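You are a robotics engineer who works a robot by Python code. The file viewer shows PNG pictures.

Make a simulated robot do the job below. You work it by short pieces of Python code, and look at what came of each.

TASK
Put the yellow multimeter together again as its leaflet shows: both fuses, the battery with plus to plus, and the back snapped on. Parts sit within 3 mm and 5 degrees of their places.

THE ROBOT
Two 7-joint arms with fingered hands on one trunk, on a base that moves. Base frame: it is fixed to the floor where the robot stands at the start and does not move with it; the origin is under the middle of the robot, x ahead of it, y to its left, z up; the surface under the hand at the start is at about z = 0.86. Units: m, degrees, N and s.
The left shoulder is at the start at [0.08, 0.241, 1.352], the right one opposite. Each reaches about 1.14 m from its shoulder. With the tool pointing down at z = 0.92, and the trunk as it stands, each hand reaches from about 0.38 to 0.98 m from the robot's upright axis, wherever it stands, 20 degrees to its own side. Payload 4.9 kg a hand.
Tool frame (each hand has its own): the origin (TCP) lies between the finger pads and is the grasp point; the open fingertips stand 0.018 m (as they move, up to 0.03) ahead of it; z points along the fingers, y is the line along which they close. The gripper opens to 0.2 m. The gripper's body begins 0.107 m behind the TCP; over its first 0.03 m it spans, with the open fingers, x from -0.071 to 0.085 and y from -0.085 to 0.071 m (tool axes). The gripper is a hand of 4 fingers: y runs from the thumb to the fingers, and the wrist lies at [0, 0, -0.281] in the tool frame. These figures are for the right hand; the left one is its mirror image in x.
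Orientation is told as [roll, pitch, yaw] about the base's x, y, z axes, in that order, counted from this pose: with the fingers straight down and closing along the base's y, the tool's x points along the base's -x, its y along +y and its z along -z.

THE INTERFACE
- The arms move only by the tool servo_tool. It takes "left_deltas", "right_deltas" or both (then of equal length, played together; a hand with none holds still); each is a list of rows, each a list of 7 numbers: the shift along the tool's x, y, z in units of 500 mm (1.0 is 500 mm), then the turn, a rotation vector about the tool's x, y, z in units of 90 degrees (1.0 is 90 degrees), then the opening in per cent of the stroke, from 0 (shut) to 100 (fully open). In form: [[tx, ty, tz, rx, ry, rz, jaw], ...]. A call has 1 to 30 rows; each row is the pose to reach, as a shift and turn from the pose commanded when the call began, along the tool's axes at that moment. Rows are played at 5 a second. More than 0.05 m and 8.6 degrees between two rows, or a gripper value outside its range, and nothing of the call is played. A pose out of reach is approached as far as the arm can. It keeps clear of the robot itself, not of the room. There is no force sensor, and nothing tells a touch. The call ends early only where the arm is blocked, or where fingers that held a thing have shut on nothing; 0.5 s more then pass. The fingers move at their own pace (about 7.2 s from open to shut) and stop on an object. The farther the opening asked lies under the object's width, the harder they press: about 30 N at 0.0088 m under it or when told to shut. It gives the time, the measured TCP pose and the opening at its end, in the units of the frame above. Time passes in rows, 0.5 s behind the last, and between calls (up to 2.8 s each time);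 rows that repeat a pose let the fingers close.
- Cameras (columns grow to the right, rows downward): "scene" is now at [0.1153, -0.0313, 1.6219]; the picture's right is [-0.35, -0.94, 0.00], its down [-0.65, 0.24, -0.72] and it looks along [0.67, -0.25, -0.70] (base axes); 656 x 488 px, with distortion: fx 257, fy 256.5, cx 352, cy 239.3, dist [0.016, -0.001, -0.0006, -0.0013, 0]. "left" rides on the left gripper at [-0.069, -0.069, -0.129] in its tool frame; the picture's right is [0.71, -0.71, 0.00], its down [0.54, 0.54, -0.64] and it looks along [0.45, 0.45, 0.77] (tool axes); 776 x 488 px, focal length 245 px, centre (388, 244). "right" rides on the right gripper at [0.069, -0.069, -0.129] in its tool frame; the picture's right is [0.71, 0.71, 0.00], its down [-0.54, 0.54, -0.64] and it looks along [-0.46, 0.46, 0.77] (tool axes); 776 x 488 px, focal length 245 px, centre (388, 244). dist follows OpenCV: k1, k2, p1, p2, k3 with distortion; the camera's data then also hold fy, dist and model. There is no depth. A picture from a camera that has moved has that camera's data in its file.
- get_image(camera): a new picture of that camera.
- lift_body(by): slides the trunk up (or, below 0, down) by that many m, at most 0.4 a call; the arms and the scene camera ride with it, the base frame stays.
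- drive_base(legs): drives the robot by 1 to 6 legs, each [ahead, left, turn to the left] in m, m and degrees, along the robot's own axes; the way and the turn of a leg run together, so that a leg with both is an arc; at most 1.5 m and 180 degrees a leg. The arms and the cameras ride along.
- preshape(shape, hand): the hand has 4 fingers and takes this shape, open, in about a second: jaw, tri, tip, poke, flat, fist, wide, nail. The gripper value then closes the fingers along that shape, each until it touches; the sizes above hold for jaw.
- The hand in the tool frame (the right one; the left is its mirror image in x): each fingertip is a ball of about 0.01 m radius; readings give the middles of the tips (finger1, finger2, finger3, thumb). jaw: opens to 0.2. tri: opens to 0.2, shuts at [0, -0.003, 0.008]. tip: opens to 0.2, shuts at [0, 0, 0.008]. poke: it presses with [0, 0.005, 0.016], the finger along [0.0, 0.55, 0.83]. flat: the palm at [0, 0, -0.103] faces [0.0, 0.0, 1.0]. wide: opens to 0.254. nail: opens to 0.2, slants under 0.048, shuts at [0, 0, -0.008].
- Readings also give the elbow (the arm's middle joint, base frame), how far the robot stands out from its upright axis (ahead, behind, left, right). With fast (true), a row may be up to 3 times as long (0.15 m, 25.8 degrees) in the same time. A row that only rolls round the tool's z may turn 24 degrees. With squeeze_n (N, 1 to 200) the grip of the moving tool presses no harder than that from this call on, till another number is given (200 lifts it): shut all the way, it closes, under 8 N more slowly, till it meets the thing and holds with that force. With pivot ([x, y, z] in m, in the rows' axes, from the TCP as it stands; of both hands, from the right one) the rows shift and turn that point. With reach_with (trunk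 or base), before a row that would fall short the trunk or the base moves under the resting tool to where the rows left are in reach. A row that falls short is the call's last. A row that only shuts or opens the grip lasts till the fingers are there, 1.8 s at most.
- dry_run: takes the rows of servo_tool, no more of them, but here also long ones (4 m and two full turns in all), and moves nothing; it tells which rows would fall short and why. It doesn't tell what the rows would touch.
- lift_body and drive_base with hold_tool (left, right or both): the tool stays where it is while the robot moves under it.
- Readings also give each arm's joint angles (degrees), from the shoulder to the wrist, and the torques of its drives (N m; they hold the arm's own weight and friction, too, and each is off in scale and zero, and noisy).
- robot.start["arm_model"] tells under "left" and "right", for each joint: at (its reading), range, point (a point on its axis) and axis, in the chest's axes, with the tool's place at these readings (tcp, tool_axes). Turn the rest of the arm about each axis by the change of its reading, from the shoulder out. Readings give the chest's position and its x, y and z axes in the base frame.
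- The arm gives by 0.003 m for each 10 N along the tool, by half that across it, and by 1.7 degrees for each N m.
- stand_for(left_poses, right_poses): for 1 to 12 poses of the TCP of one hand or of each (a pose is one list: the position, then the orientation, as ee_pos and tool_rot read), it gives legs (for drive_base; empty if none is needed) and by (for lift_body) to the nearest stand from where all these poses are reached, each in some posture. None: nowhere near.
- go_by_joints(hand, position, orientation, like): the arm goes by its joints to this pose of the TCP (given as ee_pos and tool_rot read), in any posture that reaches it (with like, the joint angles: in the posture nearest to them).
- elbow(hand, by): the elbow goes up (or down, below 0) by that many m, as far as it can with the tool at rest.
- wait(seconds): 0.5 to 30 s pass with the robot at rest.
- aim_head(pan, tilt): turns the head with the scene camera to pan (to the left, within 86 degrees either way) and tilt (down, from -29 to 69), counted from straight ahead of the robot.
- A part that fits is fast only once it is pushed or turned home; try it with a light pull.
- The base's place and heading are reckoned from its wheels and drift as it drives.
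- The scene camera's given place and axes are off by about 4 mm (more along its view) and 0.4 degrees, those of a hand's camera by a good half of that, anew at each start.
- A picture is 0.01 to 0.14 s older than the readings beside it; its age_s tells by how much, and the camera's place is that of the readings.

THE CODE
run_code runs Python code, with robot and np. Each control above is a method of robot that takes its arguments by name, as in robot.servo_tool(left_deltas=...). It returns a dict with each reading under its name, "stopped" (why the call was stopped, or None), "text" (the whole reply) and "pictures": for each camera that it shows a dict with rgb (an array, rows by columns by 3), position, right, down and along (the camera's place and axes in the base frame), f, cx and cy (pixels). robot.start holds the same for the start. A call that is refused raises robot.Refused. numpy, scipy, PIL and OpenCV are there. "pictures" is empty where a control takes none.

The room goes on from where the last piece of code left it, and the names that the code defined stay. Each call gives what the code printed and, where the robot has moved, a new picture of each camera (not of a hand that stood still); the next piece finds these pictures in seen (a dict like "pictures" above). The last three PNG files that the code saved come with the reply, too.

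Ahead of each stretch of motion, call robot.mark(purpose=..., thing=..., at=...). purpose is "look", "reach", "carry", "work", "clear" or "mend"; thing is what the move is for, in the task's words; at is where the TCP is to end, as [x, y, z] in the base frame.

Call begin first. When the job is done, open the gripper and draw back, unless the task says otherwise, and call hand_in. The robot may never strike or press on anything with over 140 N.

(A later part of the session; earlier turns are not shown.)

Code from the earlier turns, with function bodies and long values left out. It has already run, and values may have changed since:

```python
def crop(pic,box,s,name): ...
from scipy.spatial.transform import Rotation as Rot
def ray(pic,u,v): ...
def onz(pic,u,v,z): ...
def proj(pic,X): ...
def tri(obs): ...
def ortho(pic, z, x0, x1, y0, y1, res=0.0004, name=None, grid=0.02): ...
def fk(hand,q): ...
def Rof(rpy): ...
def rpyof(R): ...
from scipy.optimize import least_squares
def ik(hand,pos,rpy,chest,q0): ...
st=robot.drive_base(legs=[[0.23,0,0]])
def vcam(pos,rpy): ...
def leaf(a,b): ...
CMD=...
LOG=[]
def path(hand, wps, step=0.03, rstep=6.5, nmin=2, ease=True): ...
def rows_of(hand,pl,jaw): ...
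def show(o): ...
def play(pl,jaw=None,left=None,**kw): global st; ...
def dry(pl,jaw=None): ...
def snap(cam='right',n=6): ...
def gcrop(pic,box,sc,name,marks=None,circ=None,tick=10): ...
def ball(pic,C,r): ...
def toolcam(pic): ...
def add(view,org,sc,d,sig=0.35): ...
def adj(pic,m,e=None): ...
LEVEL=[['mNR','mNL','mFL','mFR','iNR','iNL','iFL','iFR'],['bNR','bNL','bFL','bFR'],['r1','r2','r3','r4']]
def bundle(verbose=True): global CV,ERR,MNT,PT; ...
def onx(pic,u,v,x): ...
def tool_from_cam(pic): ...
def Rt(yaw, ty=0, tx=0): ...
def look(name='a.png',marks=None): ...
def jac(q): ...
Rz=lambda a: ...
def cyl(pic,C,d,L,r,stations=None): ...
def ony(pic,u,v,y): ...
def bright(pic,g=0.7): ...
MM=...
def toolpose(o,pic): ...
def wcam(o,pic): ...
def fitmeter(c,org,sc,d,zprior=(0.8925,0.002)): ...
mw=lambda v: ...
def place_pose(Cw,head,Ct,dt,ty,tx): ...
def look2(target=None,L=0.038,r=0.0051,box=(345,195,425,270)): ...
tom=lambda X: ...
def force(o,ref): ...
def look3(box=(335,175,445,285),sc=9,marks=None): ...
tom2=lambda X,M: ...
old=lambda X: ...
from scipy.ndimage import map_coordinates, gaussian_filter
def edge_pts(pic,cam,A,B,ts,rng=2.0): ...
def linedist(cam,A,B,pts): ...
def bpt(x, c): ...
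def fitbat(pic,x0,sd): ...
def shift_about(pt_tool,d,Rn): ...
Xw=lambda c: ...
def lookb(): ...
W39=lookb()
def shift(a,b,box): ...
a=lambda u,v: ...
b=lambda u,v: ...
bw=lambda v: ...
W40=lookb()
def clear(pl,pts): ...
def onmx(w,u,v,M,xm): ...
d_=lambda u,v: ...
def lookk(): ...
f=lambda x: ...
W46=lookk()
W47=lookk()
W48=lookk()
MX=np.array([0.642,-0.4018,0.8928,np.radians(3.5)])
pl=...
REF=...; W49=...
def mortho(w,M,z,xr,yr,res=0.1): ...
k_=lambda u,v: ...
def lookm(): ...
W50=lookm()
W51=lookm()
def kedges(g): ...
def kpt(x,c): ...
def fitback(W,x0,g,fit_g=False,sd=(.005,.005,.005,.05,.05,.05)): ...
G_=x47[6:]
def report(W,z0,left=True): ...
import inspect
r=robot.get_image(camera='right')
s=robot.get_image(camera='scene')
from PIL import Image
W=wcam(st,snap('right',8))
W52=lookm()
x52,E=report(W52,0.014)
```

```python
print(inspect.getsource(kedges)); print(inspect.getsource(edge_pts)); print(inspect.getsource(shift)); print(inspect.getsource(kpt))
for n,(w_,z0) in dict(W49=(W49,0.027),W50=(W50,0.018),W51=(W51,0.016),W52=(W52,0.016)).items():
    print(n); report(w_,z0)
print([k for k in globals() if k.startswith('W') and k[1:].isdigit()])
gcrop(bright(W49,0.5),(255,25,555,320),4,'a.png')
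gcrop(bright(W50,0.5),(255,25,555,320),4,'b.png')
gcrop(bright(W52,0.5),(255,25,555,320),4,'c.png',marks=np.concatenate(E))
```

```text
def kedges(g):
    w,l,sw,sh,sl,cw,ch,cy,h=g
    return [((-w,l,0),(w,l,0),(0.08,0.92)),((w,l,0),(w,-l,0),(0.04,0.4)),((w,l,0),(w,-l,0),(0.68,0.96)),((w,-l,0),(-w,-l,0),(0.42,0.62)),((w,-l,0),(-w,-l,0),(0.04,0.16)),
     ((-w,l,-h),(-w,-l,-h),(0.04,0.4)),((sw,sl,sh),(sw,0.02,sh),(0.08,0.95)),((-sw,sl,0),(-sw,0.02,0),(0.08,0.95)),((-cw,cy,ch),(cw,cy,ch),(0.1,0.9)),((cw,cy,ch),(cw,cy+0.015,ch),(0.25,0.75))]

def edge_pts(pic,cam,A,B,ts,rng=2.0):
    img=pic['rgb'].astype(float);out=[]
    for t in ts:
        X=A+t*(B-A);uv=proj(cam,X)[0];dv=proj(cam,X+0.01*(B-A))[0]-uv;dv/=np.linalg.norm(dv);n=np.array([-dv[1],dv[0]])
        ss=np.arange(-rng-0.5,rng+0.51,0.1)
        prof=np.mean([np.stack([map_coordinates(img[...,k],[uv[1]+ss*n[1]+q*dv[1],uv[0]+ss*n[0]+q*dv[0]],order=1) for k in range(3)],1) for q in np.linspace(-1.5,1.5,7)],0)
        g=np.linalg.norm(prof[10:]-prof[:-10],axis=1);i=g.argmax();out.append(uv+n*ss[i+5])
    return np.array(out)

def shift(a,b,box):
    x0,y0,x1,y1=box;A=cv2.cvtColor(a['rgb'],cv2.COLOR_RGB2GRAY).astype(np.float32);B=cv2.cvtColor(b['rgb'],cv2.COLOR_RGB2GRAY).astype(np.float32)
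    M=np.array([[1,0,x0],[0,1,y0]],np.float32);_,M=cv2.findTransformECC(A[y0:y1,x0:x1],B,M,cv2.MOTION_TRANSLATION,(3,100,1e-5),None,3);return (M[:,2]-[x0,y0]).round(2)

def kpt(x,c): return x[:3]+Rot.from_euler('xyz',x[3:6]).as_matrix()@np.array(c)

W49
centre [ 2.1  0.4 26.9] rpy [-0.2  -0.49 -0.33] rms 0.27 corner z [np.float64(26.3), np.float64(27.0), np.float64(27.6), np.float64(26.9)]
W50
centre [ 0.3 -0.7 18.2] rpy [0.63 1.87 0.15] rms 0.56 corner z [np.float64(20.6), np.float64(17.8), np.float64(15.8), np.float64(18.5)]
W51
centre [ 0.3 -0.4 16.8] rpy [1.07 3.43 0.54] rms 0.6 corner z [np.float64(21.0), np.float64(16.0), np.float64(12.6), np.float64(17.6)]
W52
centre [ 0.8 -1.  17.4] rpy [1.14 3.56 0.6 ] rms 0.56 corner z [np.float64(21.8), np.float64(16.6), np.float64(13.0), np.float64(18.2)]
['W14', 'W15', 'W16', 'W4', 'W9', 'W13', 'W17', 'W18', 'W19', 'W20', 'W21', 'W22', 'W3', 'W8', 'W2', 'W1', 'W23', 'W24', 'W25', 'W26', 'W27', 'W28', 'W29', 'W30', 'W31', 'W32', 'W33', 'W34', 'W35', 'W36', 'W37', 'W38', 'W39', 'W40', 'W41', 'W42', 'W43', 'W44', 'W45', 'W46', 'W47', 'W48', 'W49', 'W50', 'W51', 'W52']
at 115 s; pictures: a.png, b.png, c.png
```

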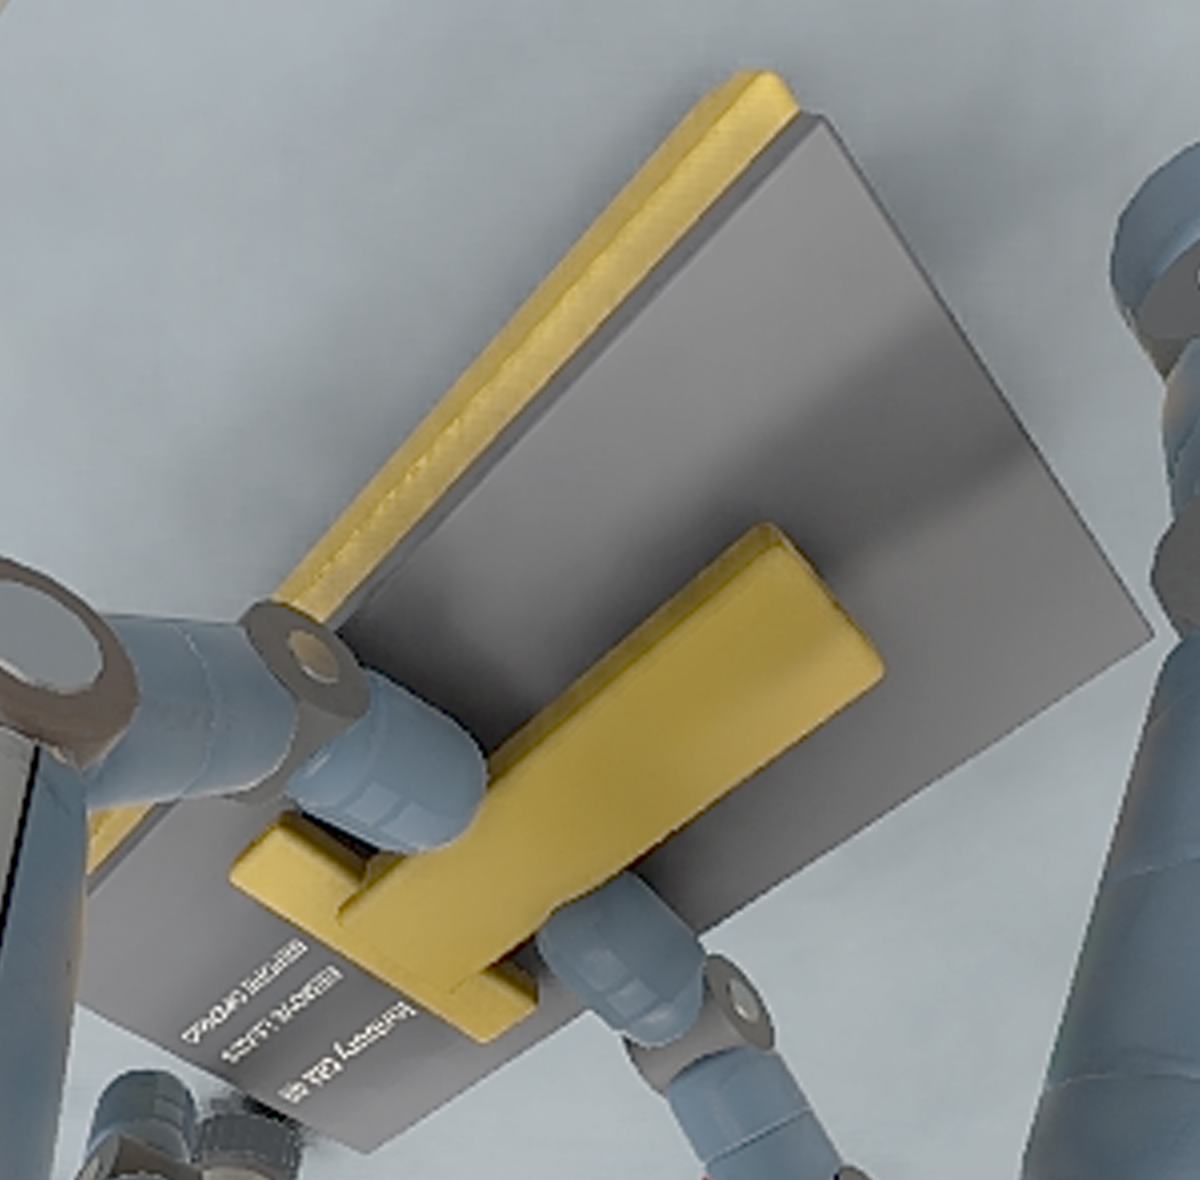

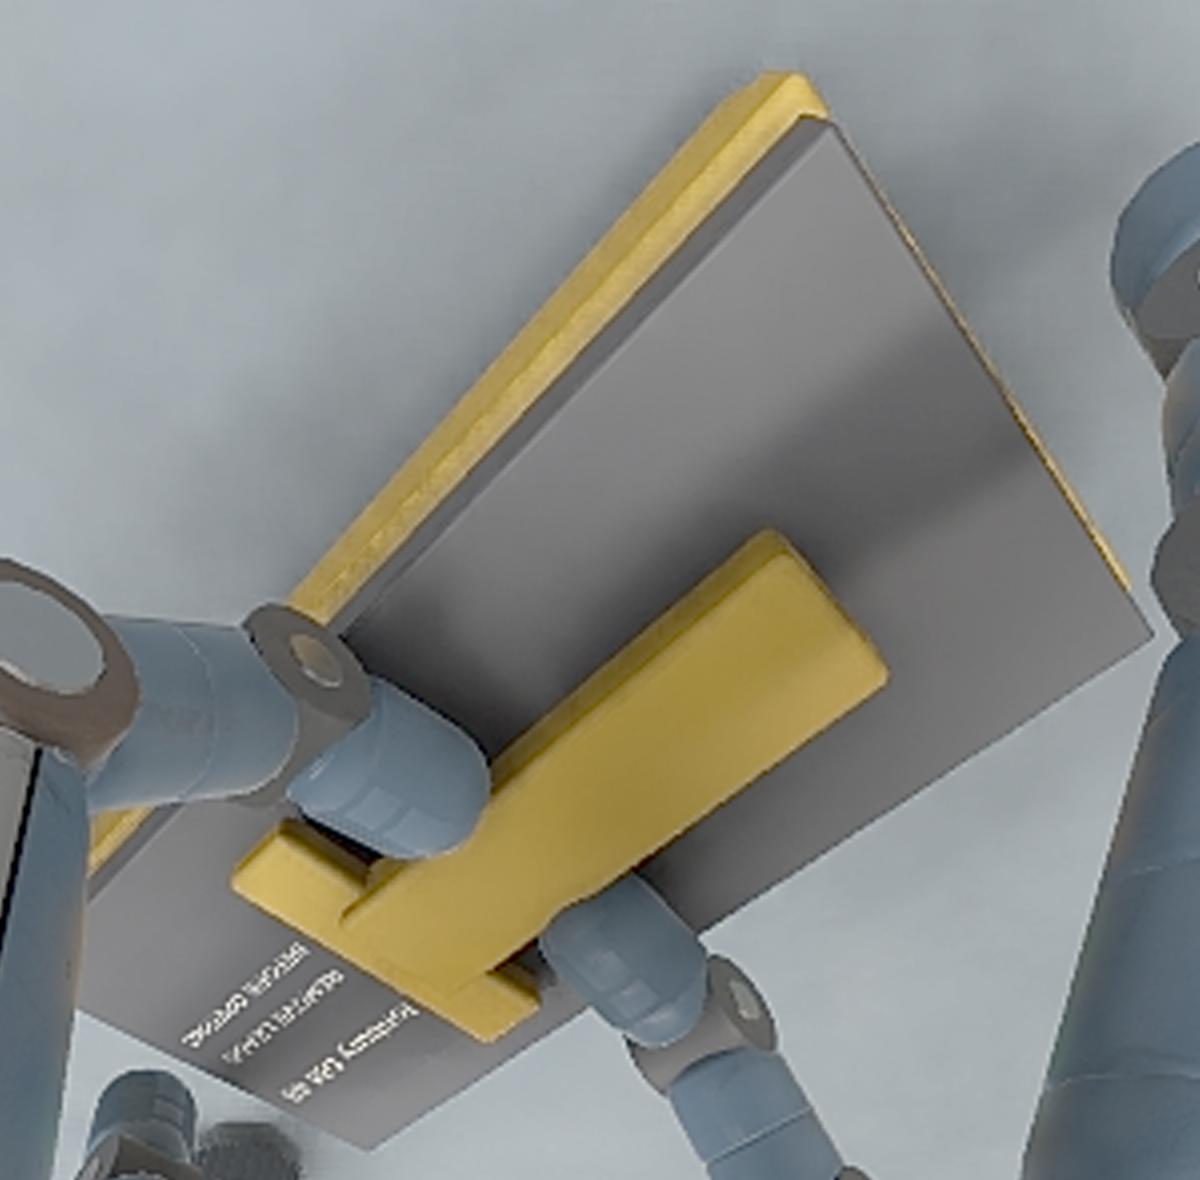

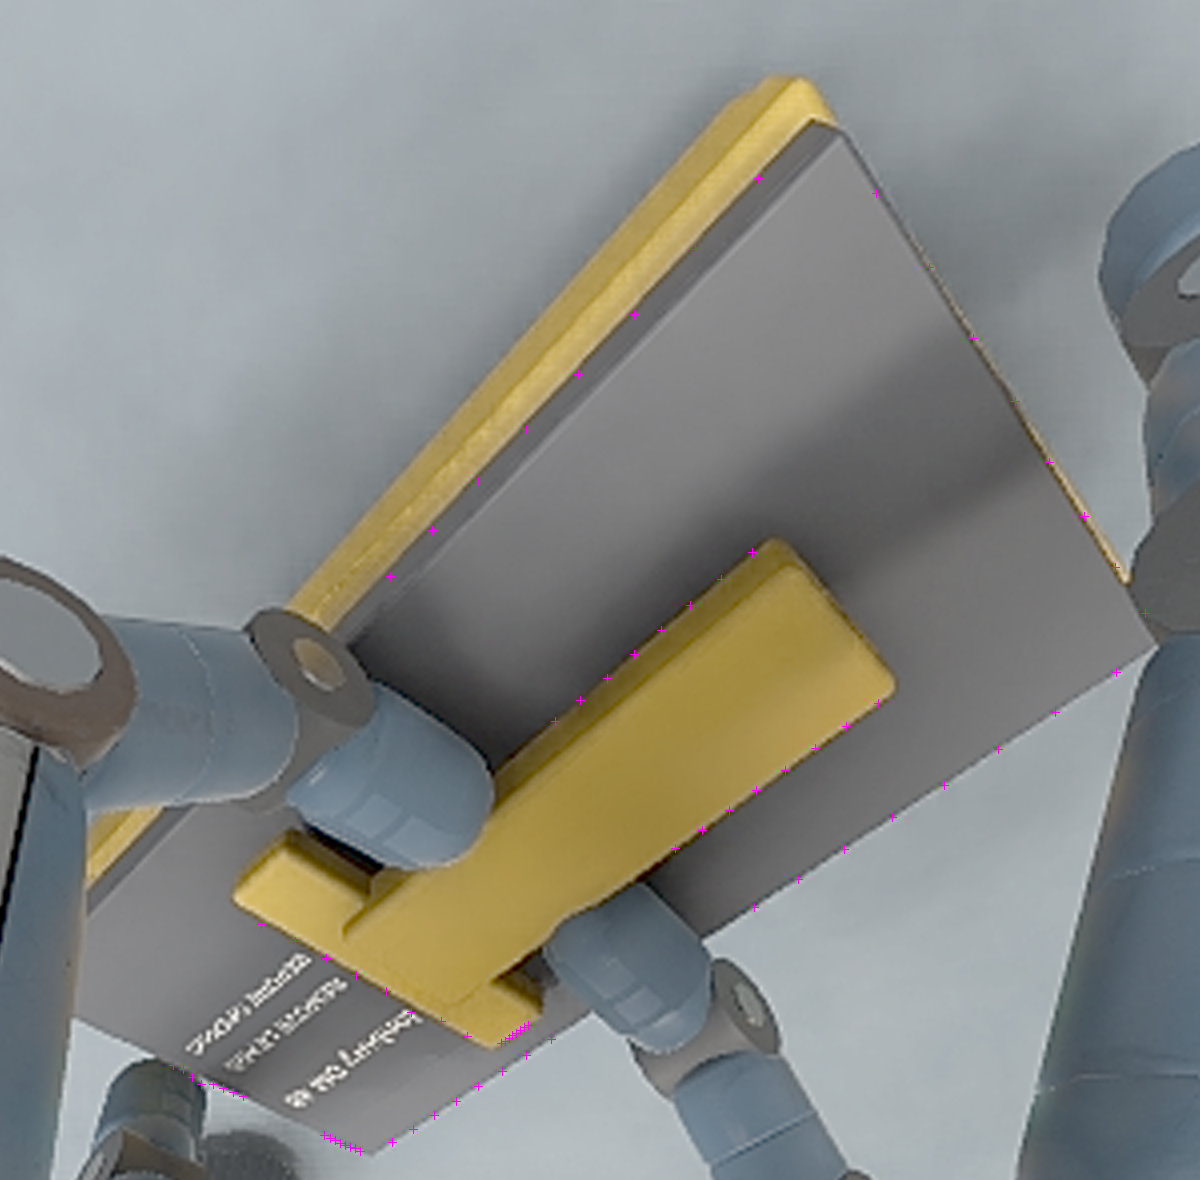

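```python
for i in range(1,53):
    k='W%d'%i
    if k in globals():
        w_=globals()[k]
        try: print(k,w_['tp'],rpyof(w_['tR']))
        except Exception as e: print(k,'?')
print(MM, LEVEL)
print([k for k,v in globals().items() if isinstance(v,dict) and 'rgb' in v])
```

```text
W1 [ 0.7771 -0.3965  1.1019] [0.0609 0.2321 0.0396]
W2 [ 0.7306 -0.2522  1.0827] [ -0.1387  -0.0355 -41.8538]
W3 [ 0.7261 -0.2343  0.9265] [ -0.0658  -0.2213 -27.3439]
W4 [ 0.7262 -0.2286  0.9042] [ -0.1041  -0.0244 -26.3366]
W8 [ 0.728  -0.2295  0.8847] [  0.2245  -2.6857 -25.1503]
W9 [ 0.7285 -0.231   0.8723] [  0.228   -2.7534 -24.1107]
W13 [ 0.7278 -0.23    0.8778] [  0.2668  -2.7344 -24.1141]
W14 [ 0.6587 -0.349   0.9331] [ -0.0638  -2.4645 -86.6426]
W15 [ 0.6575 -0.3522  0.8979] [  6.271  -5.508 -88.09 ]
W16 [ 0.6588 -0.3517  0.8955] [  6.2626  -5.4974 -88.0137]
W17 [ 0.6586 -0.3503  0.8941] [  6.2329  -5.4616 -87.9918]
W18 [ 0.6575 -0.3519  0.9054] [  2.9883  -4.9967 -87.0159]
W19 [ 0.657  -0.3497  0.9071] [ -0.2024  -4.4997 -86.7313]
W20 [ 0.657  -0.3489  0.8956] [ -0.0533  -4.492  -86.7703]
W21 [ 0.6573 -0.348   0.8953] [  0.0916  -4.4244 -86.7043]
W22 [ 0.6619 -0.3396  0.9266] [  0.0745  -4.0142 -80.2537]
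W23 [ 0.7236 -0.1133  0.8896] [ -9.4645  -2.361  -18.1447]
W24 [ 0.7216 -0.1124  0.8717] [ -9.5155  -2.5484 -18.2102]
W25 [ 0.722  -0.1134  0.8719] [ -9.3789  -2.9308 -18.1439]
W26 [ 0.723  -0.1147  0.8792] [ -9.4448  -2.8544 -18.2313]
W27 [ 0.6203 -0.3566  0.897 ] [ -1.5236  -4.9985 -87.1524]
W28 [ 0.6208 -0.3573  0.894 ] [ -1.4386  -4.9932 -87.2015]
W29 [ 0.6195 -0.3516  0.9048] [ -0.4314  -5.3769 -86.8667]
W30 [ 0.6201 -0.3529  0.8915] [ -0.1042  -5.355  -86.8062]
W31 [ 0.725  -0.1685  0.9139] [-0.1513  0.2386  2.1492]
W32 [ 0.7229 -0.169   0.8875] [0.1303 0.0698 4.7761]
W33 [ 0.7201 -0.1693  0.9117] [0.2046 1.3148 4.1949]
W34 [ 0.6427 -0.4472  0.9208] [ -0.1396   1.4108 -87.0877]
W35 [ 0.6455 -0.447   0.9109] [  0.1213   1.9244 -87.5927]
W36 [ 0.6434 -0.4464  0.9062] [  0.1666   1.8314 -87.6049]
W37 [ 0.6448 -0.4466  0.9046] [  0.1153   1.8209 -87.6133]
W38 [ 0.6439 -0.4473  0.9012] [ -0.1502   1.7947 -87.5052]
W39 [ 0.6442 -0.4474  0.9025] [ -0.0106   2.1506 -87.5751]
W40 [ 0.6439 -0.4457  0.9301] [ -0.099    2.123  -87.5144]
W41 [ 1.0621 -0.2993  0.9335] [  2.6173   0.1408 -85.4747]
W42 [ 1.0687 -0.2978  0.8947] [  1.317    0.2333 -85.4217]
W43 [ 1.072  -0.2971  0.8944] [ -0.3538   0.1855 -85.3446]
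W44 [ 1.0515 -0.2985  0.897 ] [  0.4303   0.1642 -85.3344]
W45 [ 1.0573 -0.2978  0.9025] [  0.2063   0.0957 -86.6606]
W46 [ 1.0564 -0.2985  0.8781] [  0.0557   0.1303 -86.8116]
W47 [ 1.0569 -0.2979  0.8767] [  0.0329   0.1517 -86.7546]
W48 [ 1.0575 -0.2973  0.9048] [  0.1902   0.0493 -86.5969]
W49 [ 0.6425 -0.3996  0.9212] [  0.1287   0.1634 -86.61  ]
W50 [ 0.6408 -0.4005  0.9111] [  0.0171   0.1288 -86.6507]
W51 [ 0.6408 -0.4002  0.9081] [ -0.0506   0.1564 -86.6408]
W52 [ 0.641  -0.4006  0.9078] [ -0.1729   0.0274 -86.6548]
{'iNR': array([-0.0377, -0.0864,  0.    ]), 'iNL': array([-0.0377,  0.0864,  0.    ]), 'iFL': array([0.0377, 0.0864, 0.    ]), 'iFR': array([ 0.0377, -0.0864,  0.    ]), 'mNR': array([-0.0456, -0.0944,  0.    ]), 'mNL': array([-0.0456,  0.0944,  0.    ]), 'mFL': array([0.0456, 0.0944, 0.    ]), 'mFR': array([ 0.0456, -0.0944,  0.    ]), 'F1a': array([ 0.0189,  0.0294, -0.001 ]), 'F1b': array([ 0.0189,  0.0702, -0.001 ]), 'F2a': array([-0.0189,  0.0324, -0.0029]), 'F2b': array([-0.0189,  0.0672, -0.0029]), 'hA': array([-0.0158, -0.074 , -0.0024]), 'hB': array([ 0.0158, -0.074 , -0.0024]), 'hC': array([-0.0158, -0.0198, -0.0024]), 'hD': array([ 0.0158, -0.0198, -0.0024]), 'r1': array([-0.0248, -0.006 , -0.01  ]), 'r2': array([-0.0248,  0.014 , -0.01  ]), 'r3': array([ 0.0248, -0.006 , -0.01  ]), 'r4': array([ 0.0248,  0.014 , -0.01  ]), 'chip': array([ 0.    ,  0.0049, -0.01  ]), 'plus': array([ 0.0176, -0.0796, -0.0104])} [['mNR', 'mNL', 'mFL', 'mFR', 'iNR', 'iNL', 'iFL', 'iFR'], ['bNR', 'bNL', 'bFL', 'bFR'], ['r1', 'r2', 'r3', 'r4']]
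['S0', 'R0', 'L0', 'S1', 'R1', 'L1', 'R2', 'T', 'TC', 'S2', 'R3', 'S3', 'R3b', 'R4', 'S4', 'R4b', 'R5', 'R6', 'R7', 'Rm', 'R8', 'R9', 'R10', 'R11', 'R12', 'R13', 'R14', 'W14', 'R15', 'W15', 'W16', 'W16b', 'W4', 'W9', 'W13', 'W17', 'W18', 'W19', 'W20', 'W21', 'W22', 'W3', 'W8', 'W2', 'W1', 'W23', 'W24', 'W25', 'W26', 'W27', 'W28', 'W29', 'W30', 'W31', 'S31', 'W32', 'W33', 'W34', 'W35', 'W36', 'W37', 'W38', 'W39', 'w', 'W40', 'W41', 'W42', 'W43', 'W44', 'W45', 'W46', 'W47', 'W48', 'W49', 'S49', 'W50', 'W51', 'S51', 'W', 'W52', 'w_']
at 115 s; pictures: none, as the robot has not moved
```

```python
gcrop(bright(W40,0.7),(255,0,595,300),4,'a.png')
gcrop(bright(W39,0.7),(255,0,635,320),4,'b.png')
Image.fromarray(W46['rgb']).resize((1552,976),Image.LANCZOS).save('c.png')
```

```text
at 115 s; pictures: a.png, b.png, c.png
```

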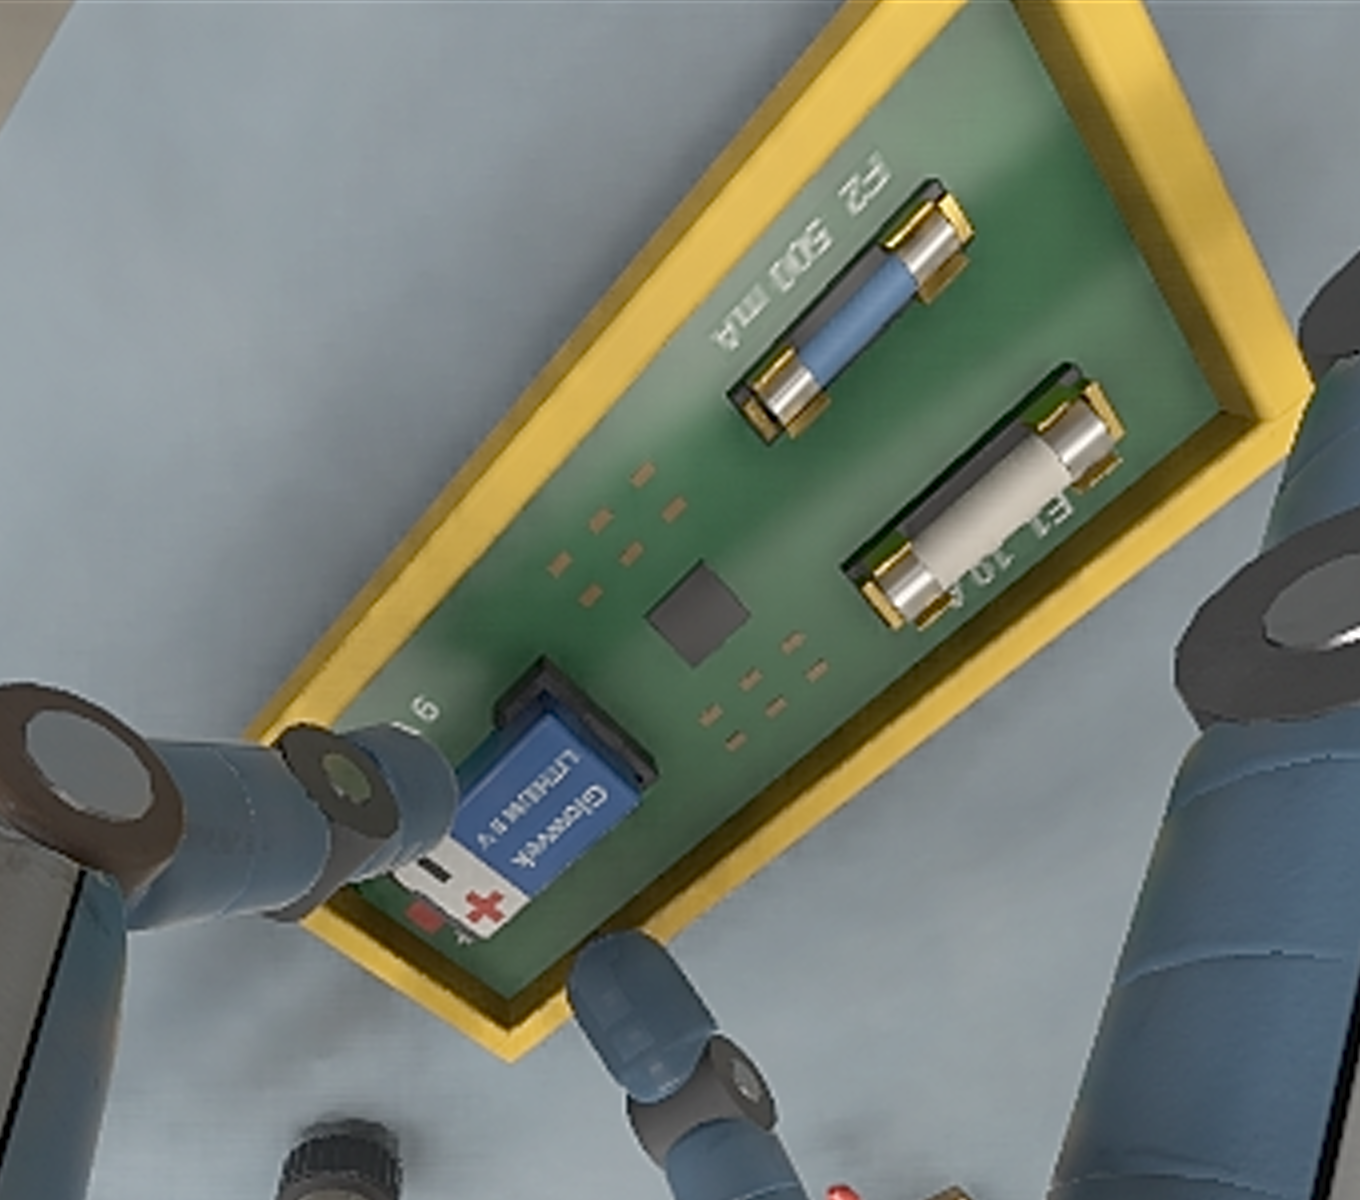

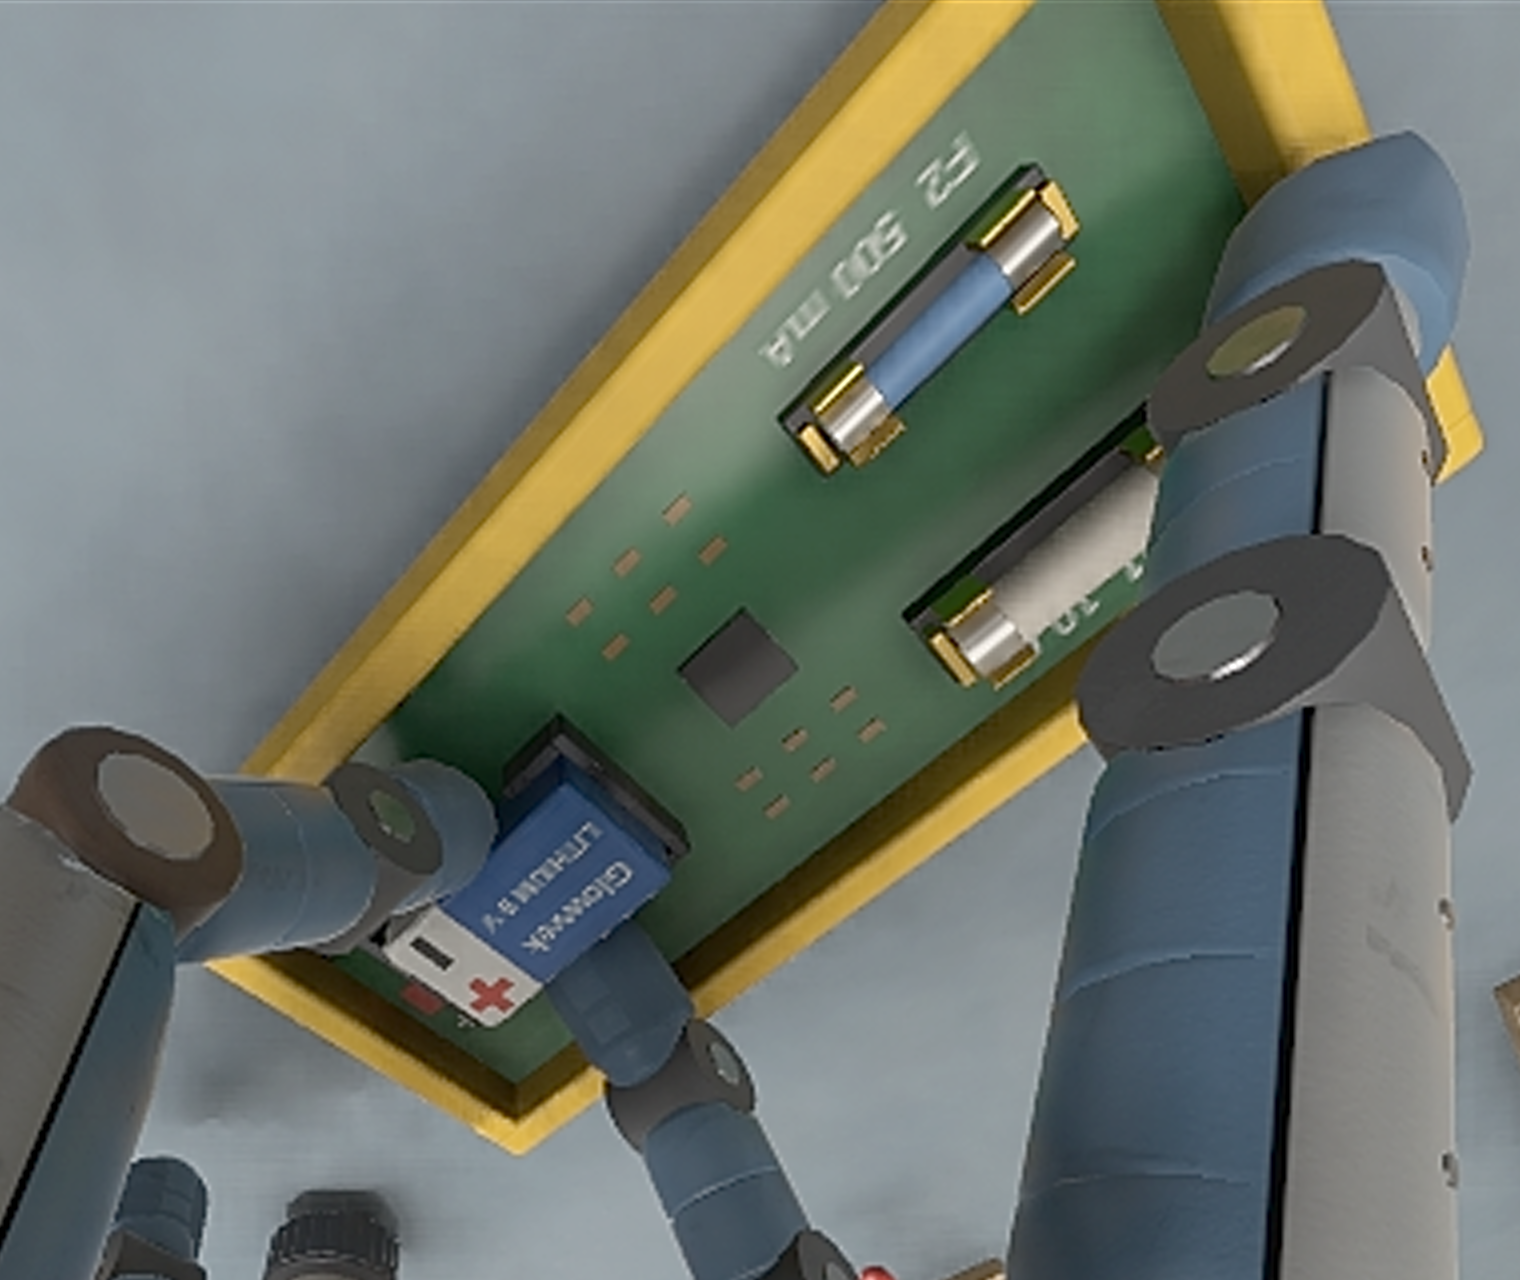

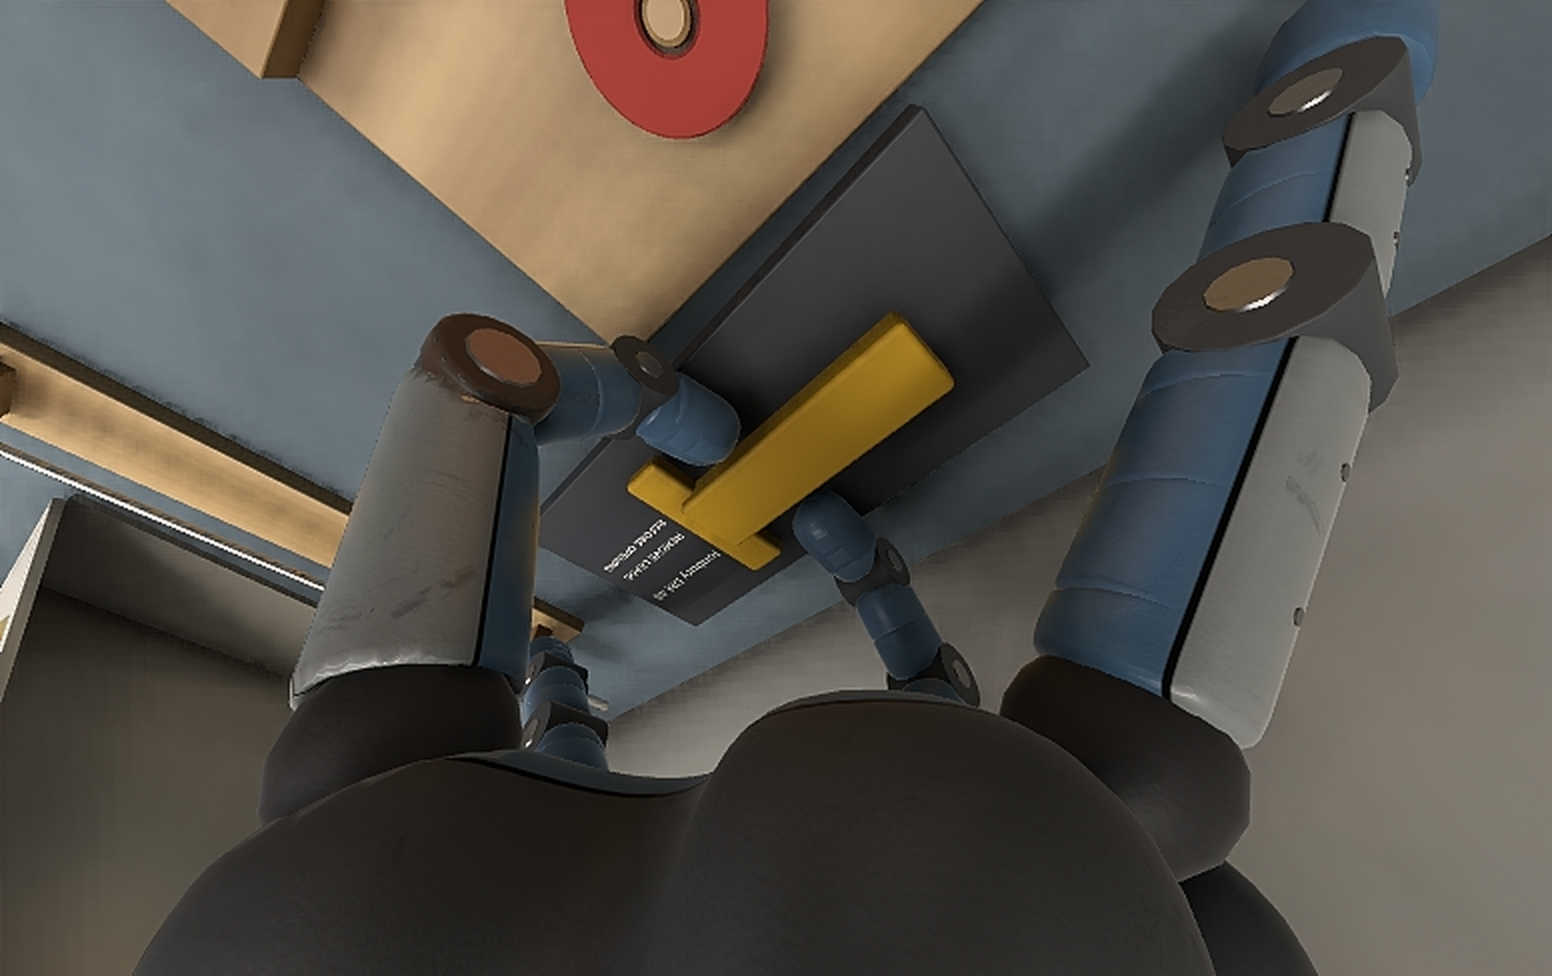

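```python
from scipy.ndimage import gaussian_filter
x49,_=report(W49,0.027)
w,l,sw,sh,sl,cw,ch,cy,h=G_
def patches():
    Ps=[]
    ed=kedges(G_)+[((-w+0.0005,l,0),(-w+0.0005,-l,0),(0.03,0.33)),((-sw,sl,sh),(sw,sl,sh),(0.2,0.85)),((-cw,cy,ch),(-cw,cy+0.015,ch),(0.1,0.7)),((-w,l,-h),(-w,-l,-h),(0.73,0.82))]
    for i,(a,b,t) in enumerate(ed):
        a=np.array(a);b=np.array(b)
        L=np.linalg.norm(np.diff(proj(W49,[kpt(x49,a+t[0]*(b-a)),kpt(x49,a+t[1]*(b-a))]),axis=0))
        n=max(1,int(round(L/25)))
        for tt in t[0]+(np.arange(n)+0.5)/n*(t[1]-t[0]):
            Ps.append((i,a+tt*(b-a),(b-a)/np.linalg.norm(b-a),min(L/n/2,10)))
    return Ps
def prof(Wc,x,c,d,hl,ss):
    uv=proj(Wc,kpt(x,c))[0];dv=proj(Wc,kpt(x,c+0.001*d))[0]-uv;dv/=np.linalg.norm(dv);n=np.array([-dv[1],dv[0]])
    img=Wc['rgb'].astype(float)
    return np.mean([np.stack([map_coordinates(img[...,k],[uv[1]+ss*n[1]+q*dv[1],uv[0]+ss*n[0]+q*dv[0]],order=1) for k in range(3)],1) for q in np.arange(-hl,hl+.01,0.5)],0),uv,n
PS=patches()
import matplotlib
```

```text
centre [ 2.1  0.4 26.9] rpy [-0.2  -0.49 -0.33] rms 0.27 corner z [np.float64(26.3), np.float64(27.0), np.float64(27.6), np.float64(26.9)]
Traceback (most recent call last):
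  File "code89", line 19, in <module>
    import matplotlib
ModuleNotFoundError: No module named 'matplotlib'
at 115 s; pictures: none, as the robot has not moved
```

```python
def match(Wa,xa,Wb,xb,c,d,hl,rng,half=2.0,side=0):
    ss=np.arange(-half,half+.01,0.1)
    if side>0: ss=np.arange(-0.3,half+.01,0.1)
    if side<0: ss=np.arange(-half,0.31,0.1)
    pa,_,_=prof(Wa,xa,c,d,hl,ss)
    s2=np.arange(ss[0]-rng,ss[-1]+rng+.01,0.1);pb,uv,n=prof(Wb,xb,c,d,hl,s2)
    A=(pa-pa.mean(0)).ravel();A/=np.linalg.norm(A);sc=[]
    for k in range(len(s2)-len(ss)+1):
        B=pb[k:k+len(ss)];B=(B-B.mean(0)).ravel();sc.append(A@B/np.linalg.norm(B))
    k=int(np.argmax(sc));return uv+n*(k*0.1-rng),n,sc[k]
def track(Wb,x0,Wa=W49,xa=x49,skip=(0,),verbose=False):
    x=x0.copy()
    for it,rng in enumerate((2.5,1.5,1.0)):
        Ms=[(i,c,*match(Wa,xa,Wb,x,c,d,hl,rng)) for i,c,d,hl in PS if i not in skip]
        f=lambda y:np.array([(proj(Wb,kpt(y,c))[0]-uv)@n/0.15 for i,c,uv,n,s in Ms])
        so=least_squares(f,x[:6],x_scale=0.001,loss='cauchy');x=np.r_[so.x,x[6:]]
    if verbose: print([(m[0],round(m[4],3),round(r*0.15,2)) for m,r in zip(Ms,so.fun)])
    C=np.linalg.inv(so.jac.T@so.jac);sd=np.sqrt(np.diag(C))
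    print('centre',tom(x[:3]),'rpy',(np.degrees(x[3:6])-[0,0,np.degrees(MX[3])]).round(2),'med',round(np.median(abs(so.fun))*.15,2),'sd',(sd[:3]*1000).round(1),np.degrees(sd[3:]).round(2),'corner z NL FL FR NR',[float(tom(kpt(x,(sx*G_[0],sy*G_[1],0)))[2]) for sx,sy in((-1,1),(1,1),(1,-1),(-1,-1))])
    return x
for w_,z0 in ((W50,.018),(W51,.016),(W52,.016)):
    x0,_=report(w_,z0); xx=track(w_,x0,verbose=True)
# on the table
def carry(xa,Wa,Wb):
    Ra=Rot.from_euler('xyz',xa[3:6]).as_matrix();Rr=Wb['tR']@Wa['tR'].T
    return np.r_[Wb['tp']+Rr@(xa[:3]-Wa['tp']),Rot.from_matrix(Rr@Ra).as_euler('xyz'),xa[6:]]
for w_ in (W48,W47,W46):
    xx=track(w_,carry(x49,W49,w_)); print(xx[:3])
```

```text
centre [ 0.3 -0.7 18.2] rpy [0.63 1.87 0.15] rms 0.56 corner z [np.float64(20.6), np.float64(17.8), np.float64(15.8), np.float64(18.5)]
[(1, np.float64(1.0), np.float64(-0.01)), (1, np.float64(0.999), np.float64(-0.11)), (1, np.float64(1.0), np.float64(-0.01)), (1, np.float64(1.0), np.float64(0.09)), (2, np.float64(0.999), np.float64(-0.02)), (2, np.float64(0.999), np.float64(-0.22)), (3, np.float64(0.999), np.float64(-0.0)), (4, np.float64(0.999), np.float64(-0.29)), (5, np.float64(0.999), np.float64(-0.02)), (5, np.float64(0.997), np.float64(0.08)), (5, np.float64(0.999), np.float64(-0.02)), (5, np.float64(0.997), np.float64(0.08)), (5, np.float64(0.996), np.float64(0.18)), (6, np.float64(1.0), np.float64(0.07)), (6, np.float64(1.0), np.float64(0.17)), (7, np.float64(0.997), np.float64(-0.13)), (7, np.float64(0.999), np.float64(-0.13)), (7, np.float64(0.991), np.float64(-0.13)), (8, np.float64(1.0), np.float64(-0.3)), (8, np.float64(0.999), np.float64(-0.11)), (9, np.float64(0.997), np.float64(-0.08)), (10, np.float64(0.8), np.float64(0.97)), (10, np.float64(0.96), np.float64(0.67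)), (10, np.float64(0.995), np.float64(-0.03)), (10, np.float64(0.986), np.float64(-0.83)), (10, np.float64(0.983), np.float64(-1.03)), (11, np.float64(0.999), np.float64(0.05)), (12, np.float64(0.993), np.float64(0.13)), (13, np.float64(0.994), np.float64(0.28))]
centre [ 1.2 -0.6 16.8] rpy [-0.32  1.38 -0.59] med 0.11 sd [0.1 0.1 0.2] [0.1  0.22 0.09] corner z NL FL FR NR [17.3, 15.3, 16.3, 18.3]
centre [ 0.3 -0.4 16.8] rpy [1.07 3.43 0.54] rms 0.6 corner z [np.float64(21.0), np.float64(16.0), np.float64(12.6), np.float64(17.6)]
[(1, np.float64(0.999), np.float64(-0.05)), (1, np.float64(0.999), np.float64(-0.07)), (1, np.float64(0.999), np.float64(0.01)), (1, np.float64(1.0), np.float64(-0.0)), (2, np.float64(1.0), np.float64(-0.06)), (2, np.float64(0.999), np.float64(-0.18)), (3, np.float64(0.998), np.float64(0.02)), (4, np.float64(0.997), np.float64(0.06)), (5, np.float64(0.953), np.float64(1.14)), (5, np.float64(0.947), np.float64(1.1)), (5, np.float64(0.976), np.float64(1.06)), (5, np.float64(0.992), np.float64(1.03)), (5, np.float64(0.991), np.float64(1.0)), (6, np.float64(1.0), np.float64(0.12)), (6, np.float64(0.999), np.float64(0.2)), (7, np.float64(0.99), np.float64(0.04)), (7, np.float64(0.996), np.float64(0.12)), (7, np.float64(0.991), np.float64(-0.01)), (8, np.float64(0.999), np.float64(0.14)), (8, np.float64(0.997), np.float64(0.0)), (9, np.float64(0.993), np.float64(-0.04)), (10, np.float64(0.933), np.float64(-0.15)), (10, np.float64(0.991), np.float64(-0.79)), (10, np.float64(0.992), np.float64(-0.92)), (10, np.float64(0.987), np.float64(-0.25)), (10, np.float64(0.989), np.float64(0.02)), (11, np.float64(0.999), np.float64(-0.01)), (12, np.float64(0.997), np.float64(0.41)), (13, np.float64(0.98), np.float64(0.56))]
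centre [ 1.4 -0.1 15.3] rpy [ 0.15  3.1  -0.15] med 0.12 sd [0.1 0.1 0.3] [0.13 0.22 0.12] corner z NL FL FR NR [17.8, 13.3, 12.8, 17.3]
centre [ 0.8 -1.  17.4] rpy [1.14 3.56 0.6 ] rms 0.56 corner z [np.float64(21.8), np.float64(16.6), np.float64(13.0), np.float64(18.2)]
[(1, np.float64(1.0), np.float64(-0.01)), (1, np.float64(0.998), np.float64(-0.01)), (1, np.float64(0.999), np.float64(-0.1)), (1, np.float64(1.0), np.float64(-0.0)), (2, np.float64(1.0), np.float64(0.01)), (2, np.float64(0.999), np.float64(-0.08)), (3, np.float64(0.996), np.float64(-0.09)), (4, np.float64(0.997), np.float64(0.02)), (5, np.float64(0.999), np.float64(0.88)), (5, np.float64(0.999), np.float64(0.77)), (5, np.float64(0.997), np.float64(0.66)), (5, np.float64(0.993), np.float64(0.66)), (5, np.float64(0.992), np.float64(0.45)), (6, np.float64(1.0), np.float64(0.1)), (6, np.float64(1.0), np.float64(0.11)), (7, np.float64(0.992), np.float64(-0.17)), (7, np.float64(0.994), np.float64(-0.27)), (7, np.float64(0.995), np.float64(0.03)), (8, np.float64(1.0), np.float64(-0.07)), (8, np.float64(0.995), np.float64(-0.08)), (9, np.float64(0.999), np.float64(-0.01)), (10, np.float64(0.951), np.float64(1.08)), (10, np.float64(0.988), np.float64(-0.03)), (10, np.float64(0.997), np.float64(-0.53)), (10, np.float64(0.986), np.float64(-0.74)), (10, np.float64(0.994), np.float64(-0.75)), (11, np.float64(0.999), np.float64(0.04)), (12, np.float64(0.996), np.float64(0.78)), (13, np.float64(0.979), np.float64(0.42))]
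centre [ 2.3 -0.7 15.4] rpy [-0.1   3.07 -0.37] med 0.1 sd [0.1 0.1 0.2] [0.09 0.17 0.08] corner z NL FL FR NR [17.5, 13.0, 13.3, 17.8]
centre [422.4  77.3  10.7] rpy [-0.14 -0.2  -0.22] med 0.09 sd [0.1 0.1 0.2] [0.09 0.19 0.09] corner z NL FL FR NR [10.4, 10.7, 11.1, 10.8]
[ 1.0589 -0.2989  0.9035]
centre [421.3  77.6 -16.5] rpy [-0.03  0.58 -0.27] med 0.1 sd [0.1 0.1 0.1] [0.09 0.18 0.08] corner z NL FL FR NR [-16.1, -16.9, -16.9, -16.0]
[ 1.0578 -0.2986  0.8763]
centre [421.4  77.  -16.2] rpy [ 0.    0.36 -0.29] med 0.06 sd [0.1 0.2 0.2] [0.1  0.17 0.06] corner z NL FL FR NR [-15.9, -16.4, -16.4, -15.9]
[ 1.0579 -0.2993  0.8766]
at 115 s; pictures: none, as the robot has not moved
```

```python
print(rpyof(Rt(-86.2,2.0)), Rt(-86.2,2.0)[:,2], Rt(-86.2,2.0)[:,1])
assert Rt(-86.2,2.0)[2,1]<0   # finger2 (far) side lower
robot.mark(purpose='work',thing='back of the multimeter (ease its lip into the case)',at=[0.6435,-0.400,0.909])
pl=path('right',[((0.6412,-0.3995,0.9098),Rt(-86.2,2.0))],step=0.004,nmin=3)
pl+= [(np.array([0.6422,-0.3995,0.9098]),Rt(-86.2,2.0)),(np.array([0.6434,-0.3994,0.9098]),Rt(-86.2,2.0))]
o=play(pl)
print(force(st,REF))
W53=lookm(); x53=track(W53,xx*0+carry(x49,W49,W53))
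gcrop(bright(W53,0.45),(400,30,560,200),7,'c.png')
```

```text
[  0.    2.  -86.2] [-0.0023  0.0348 -0.9994] [0.9978 0.0663 0.    ]
Traceback (most recent call last):
  File "code91", line 2, in <module>
    assert Rt(-86.2,2.0)[2,1]<0   # finger2 (far) side lower
           ^^^^^^^^^^^^^^^^^^^^
AssertionError
at 115 s; pictures: none, as the robot has not moved
```

```python
Rk=Rt(-86.2,0,-2.0)
print(Rk[:,1],Rk[:,2]); assert Rk[2,1]<0
robot.mark(purpose='work',thing='back of the multimeter (ease its lip into the case)',at=[0.6435,-0.400,0.909])
pl=path('right',[((0.6412,-0.3995,0.9098),Rk)],step=0.004,nmin=3)
pl+= [(np.array([0.6422,-0.3995,0.9098]),Rk),(np.array([0.6434,-0.3994,0.9098]),Rk)]
o=play(pl)
print(force(st,REF))
W53=lookm(); x53=track(W53,carry(x49,W49,W53))
gcrop(bright(W53,0.45),(400,30,560,200),7,'c.png')
```

```text
[0.9972 0.0662 0.0349] [ 0.0348  0.0023 -0.9994]
Traceback (most recent call last):
  File "code92", line 2, in <module>
    print(Rk[:,1],Rk[:,2]); assert Rk[2,1]<0
                                   ^^^^^^^^^
AssertionError
at 115 s; pictures: none, as the robot has not moved
```

```python
Rk=Rt(-86.2,0,2.0)
print(Rk[:,1],Rk[:,2]); assert Rk[2,1]<0
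robot.mark(purpose='work',thing='back of the multimeter (ease its lip into the case)',at=[0.6435,-0.400,0.909])
pl=path('right',[((0.6412,-0.3995,0.9098),Rk)],step=0.004,nmin=3)
pl+= [(np.array([0.6422,-0.3995,0.9098]),Rk),(np.array([0.6434,-0.3994,0.9098]),Rk)]
o=play(pl)
print(force(st,REF))
W53=lookm(); x53=track(W53,carry(x49,W49,W53))
gcrop(bright(W53,0.45),(400,30,560,200),7,'c.png')
```

```text
[ 0.9972  0.0662 -0.0349] [-0.0348 -0.0023 -0.9994]
t 116.6 stopped None | cmd [ 0.6434 -0.3994  0.9098] [ -2.    0.  -86.2] | meas [0.643, -0.4002, 0.9087] [-1.8, 0.0, -86.2] w 0.0223
  tips [[0.1151, 0.0, 0.0071], [-0.0009, 0.019, -0.0082], [-0.1166, -0.0003, 0.006], [-0.0007, -0.0198, -0.0091]]
  q [91.9, 73.3, -107.7, 134.8, 66.9, -91.0, 42.0] tau [-0.6, 21.41, 10.61, 5.66, 0.1, 0.22, -0.11] chest [0.2307, -0.0022, 1.3504]
[-1.8 -0.9  2.8]
  tool [ 0.6431 -0.4001  0.908 ] [ -1.7812   0.0201 -86.2754]
  back [array([-41.6,  91.3,  15. ]), array([43.8, 91.8, 12.4]), array([ 45.2, -92.4,  12.3]), array([ 1.8, -0.6, 13.6])]
centre [ 2.4 -0.1 13.8] rpy [ 0.14  0.15 -0.09] med 0.08 sd [0.1 0.1 0.1] [0.07 0.18 0.06] corner z NL FL FR NR [14.1, 13.9, 13.5, 13.7]
at 117 s; pictures: scene, right, a.png, b.png, c.png
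```

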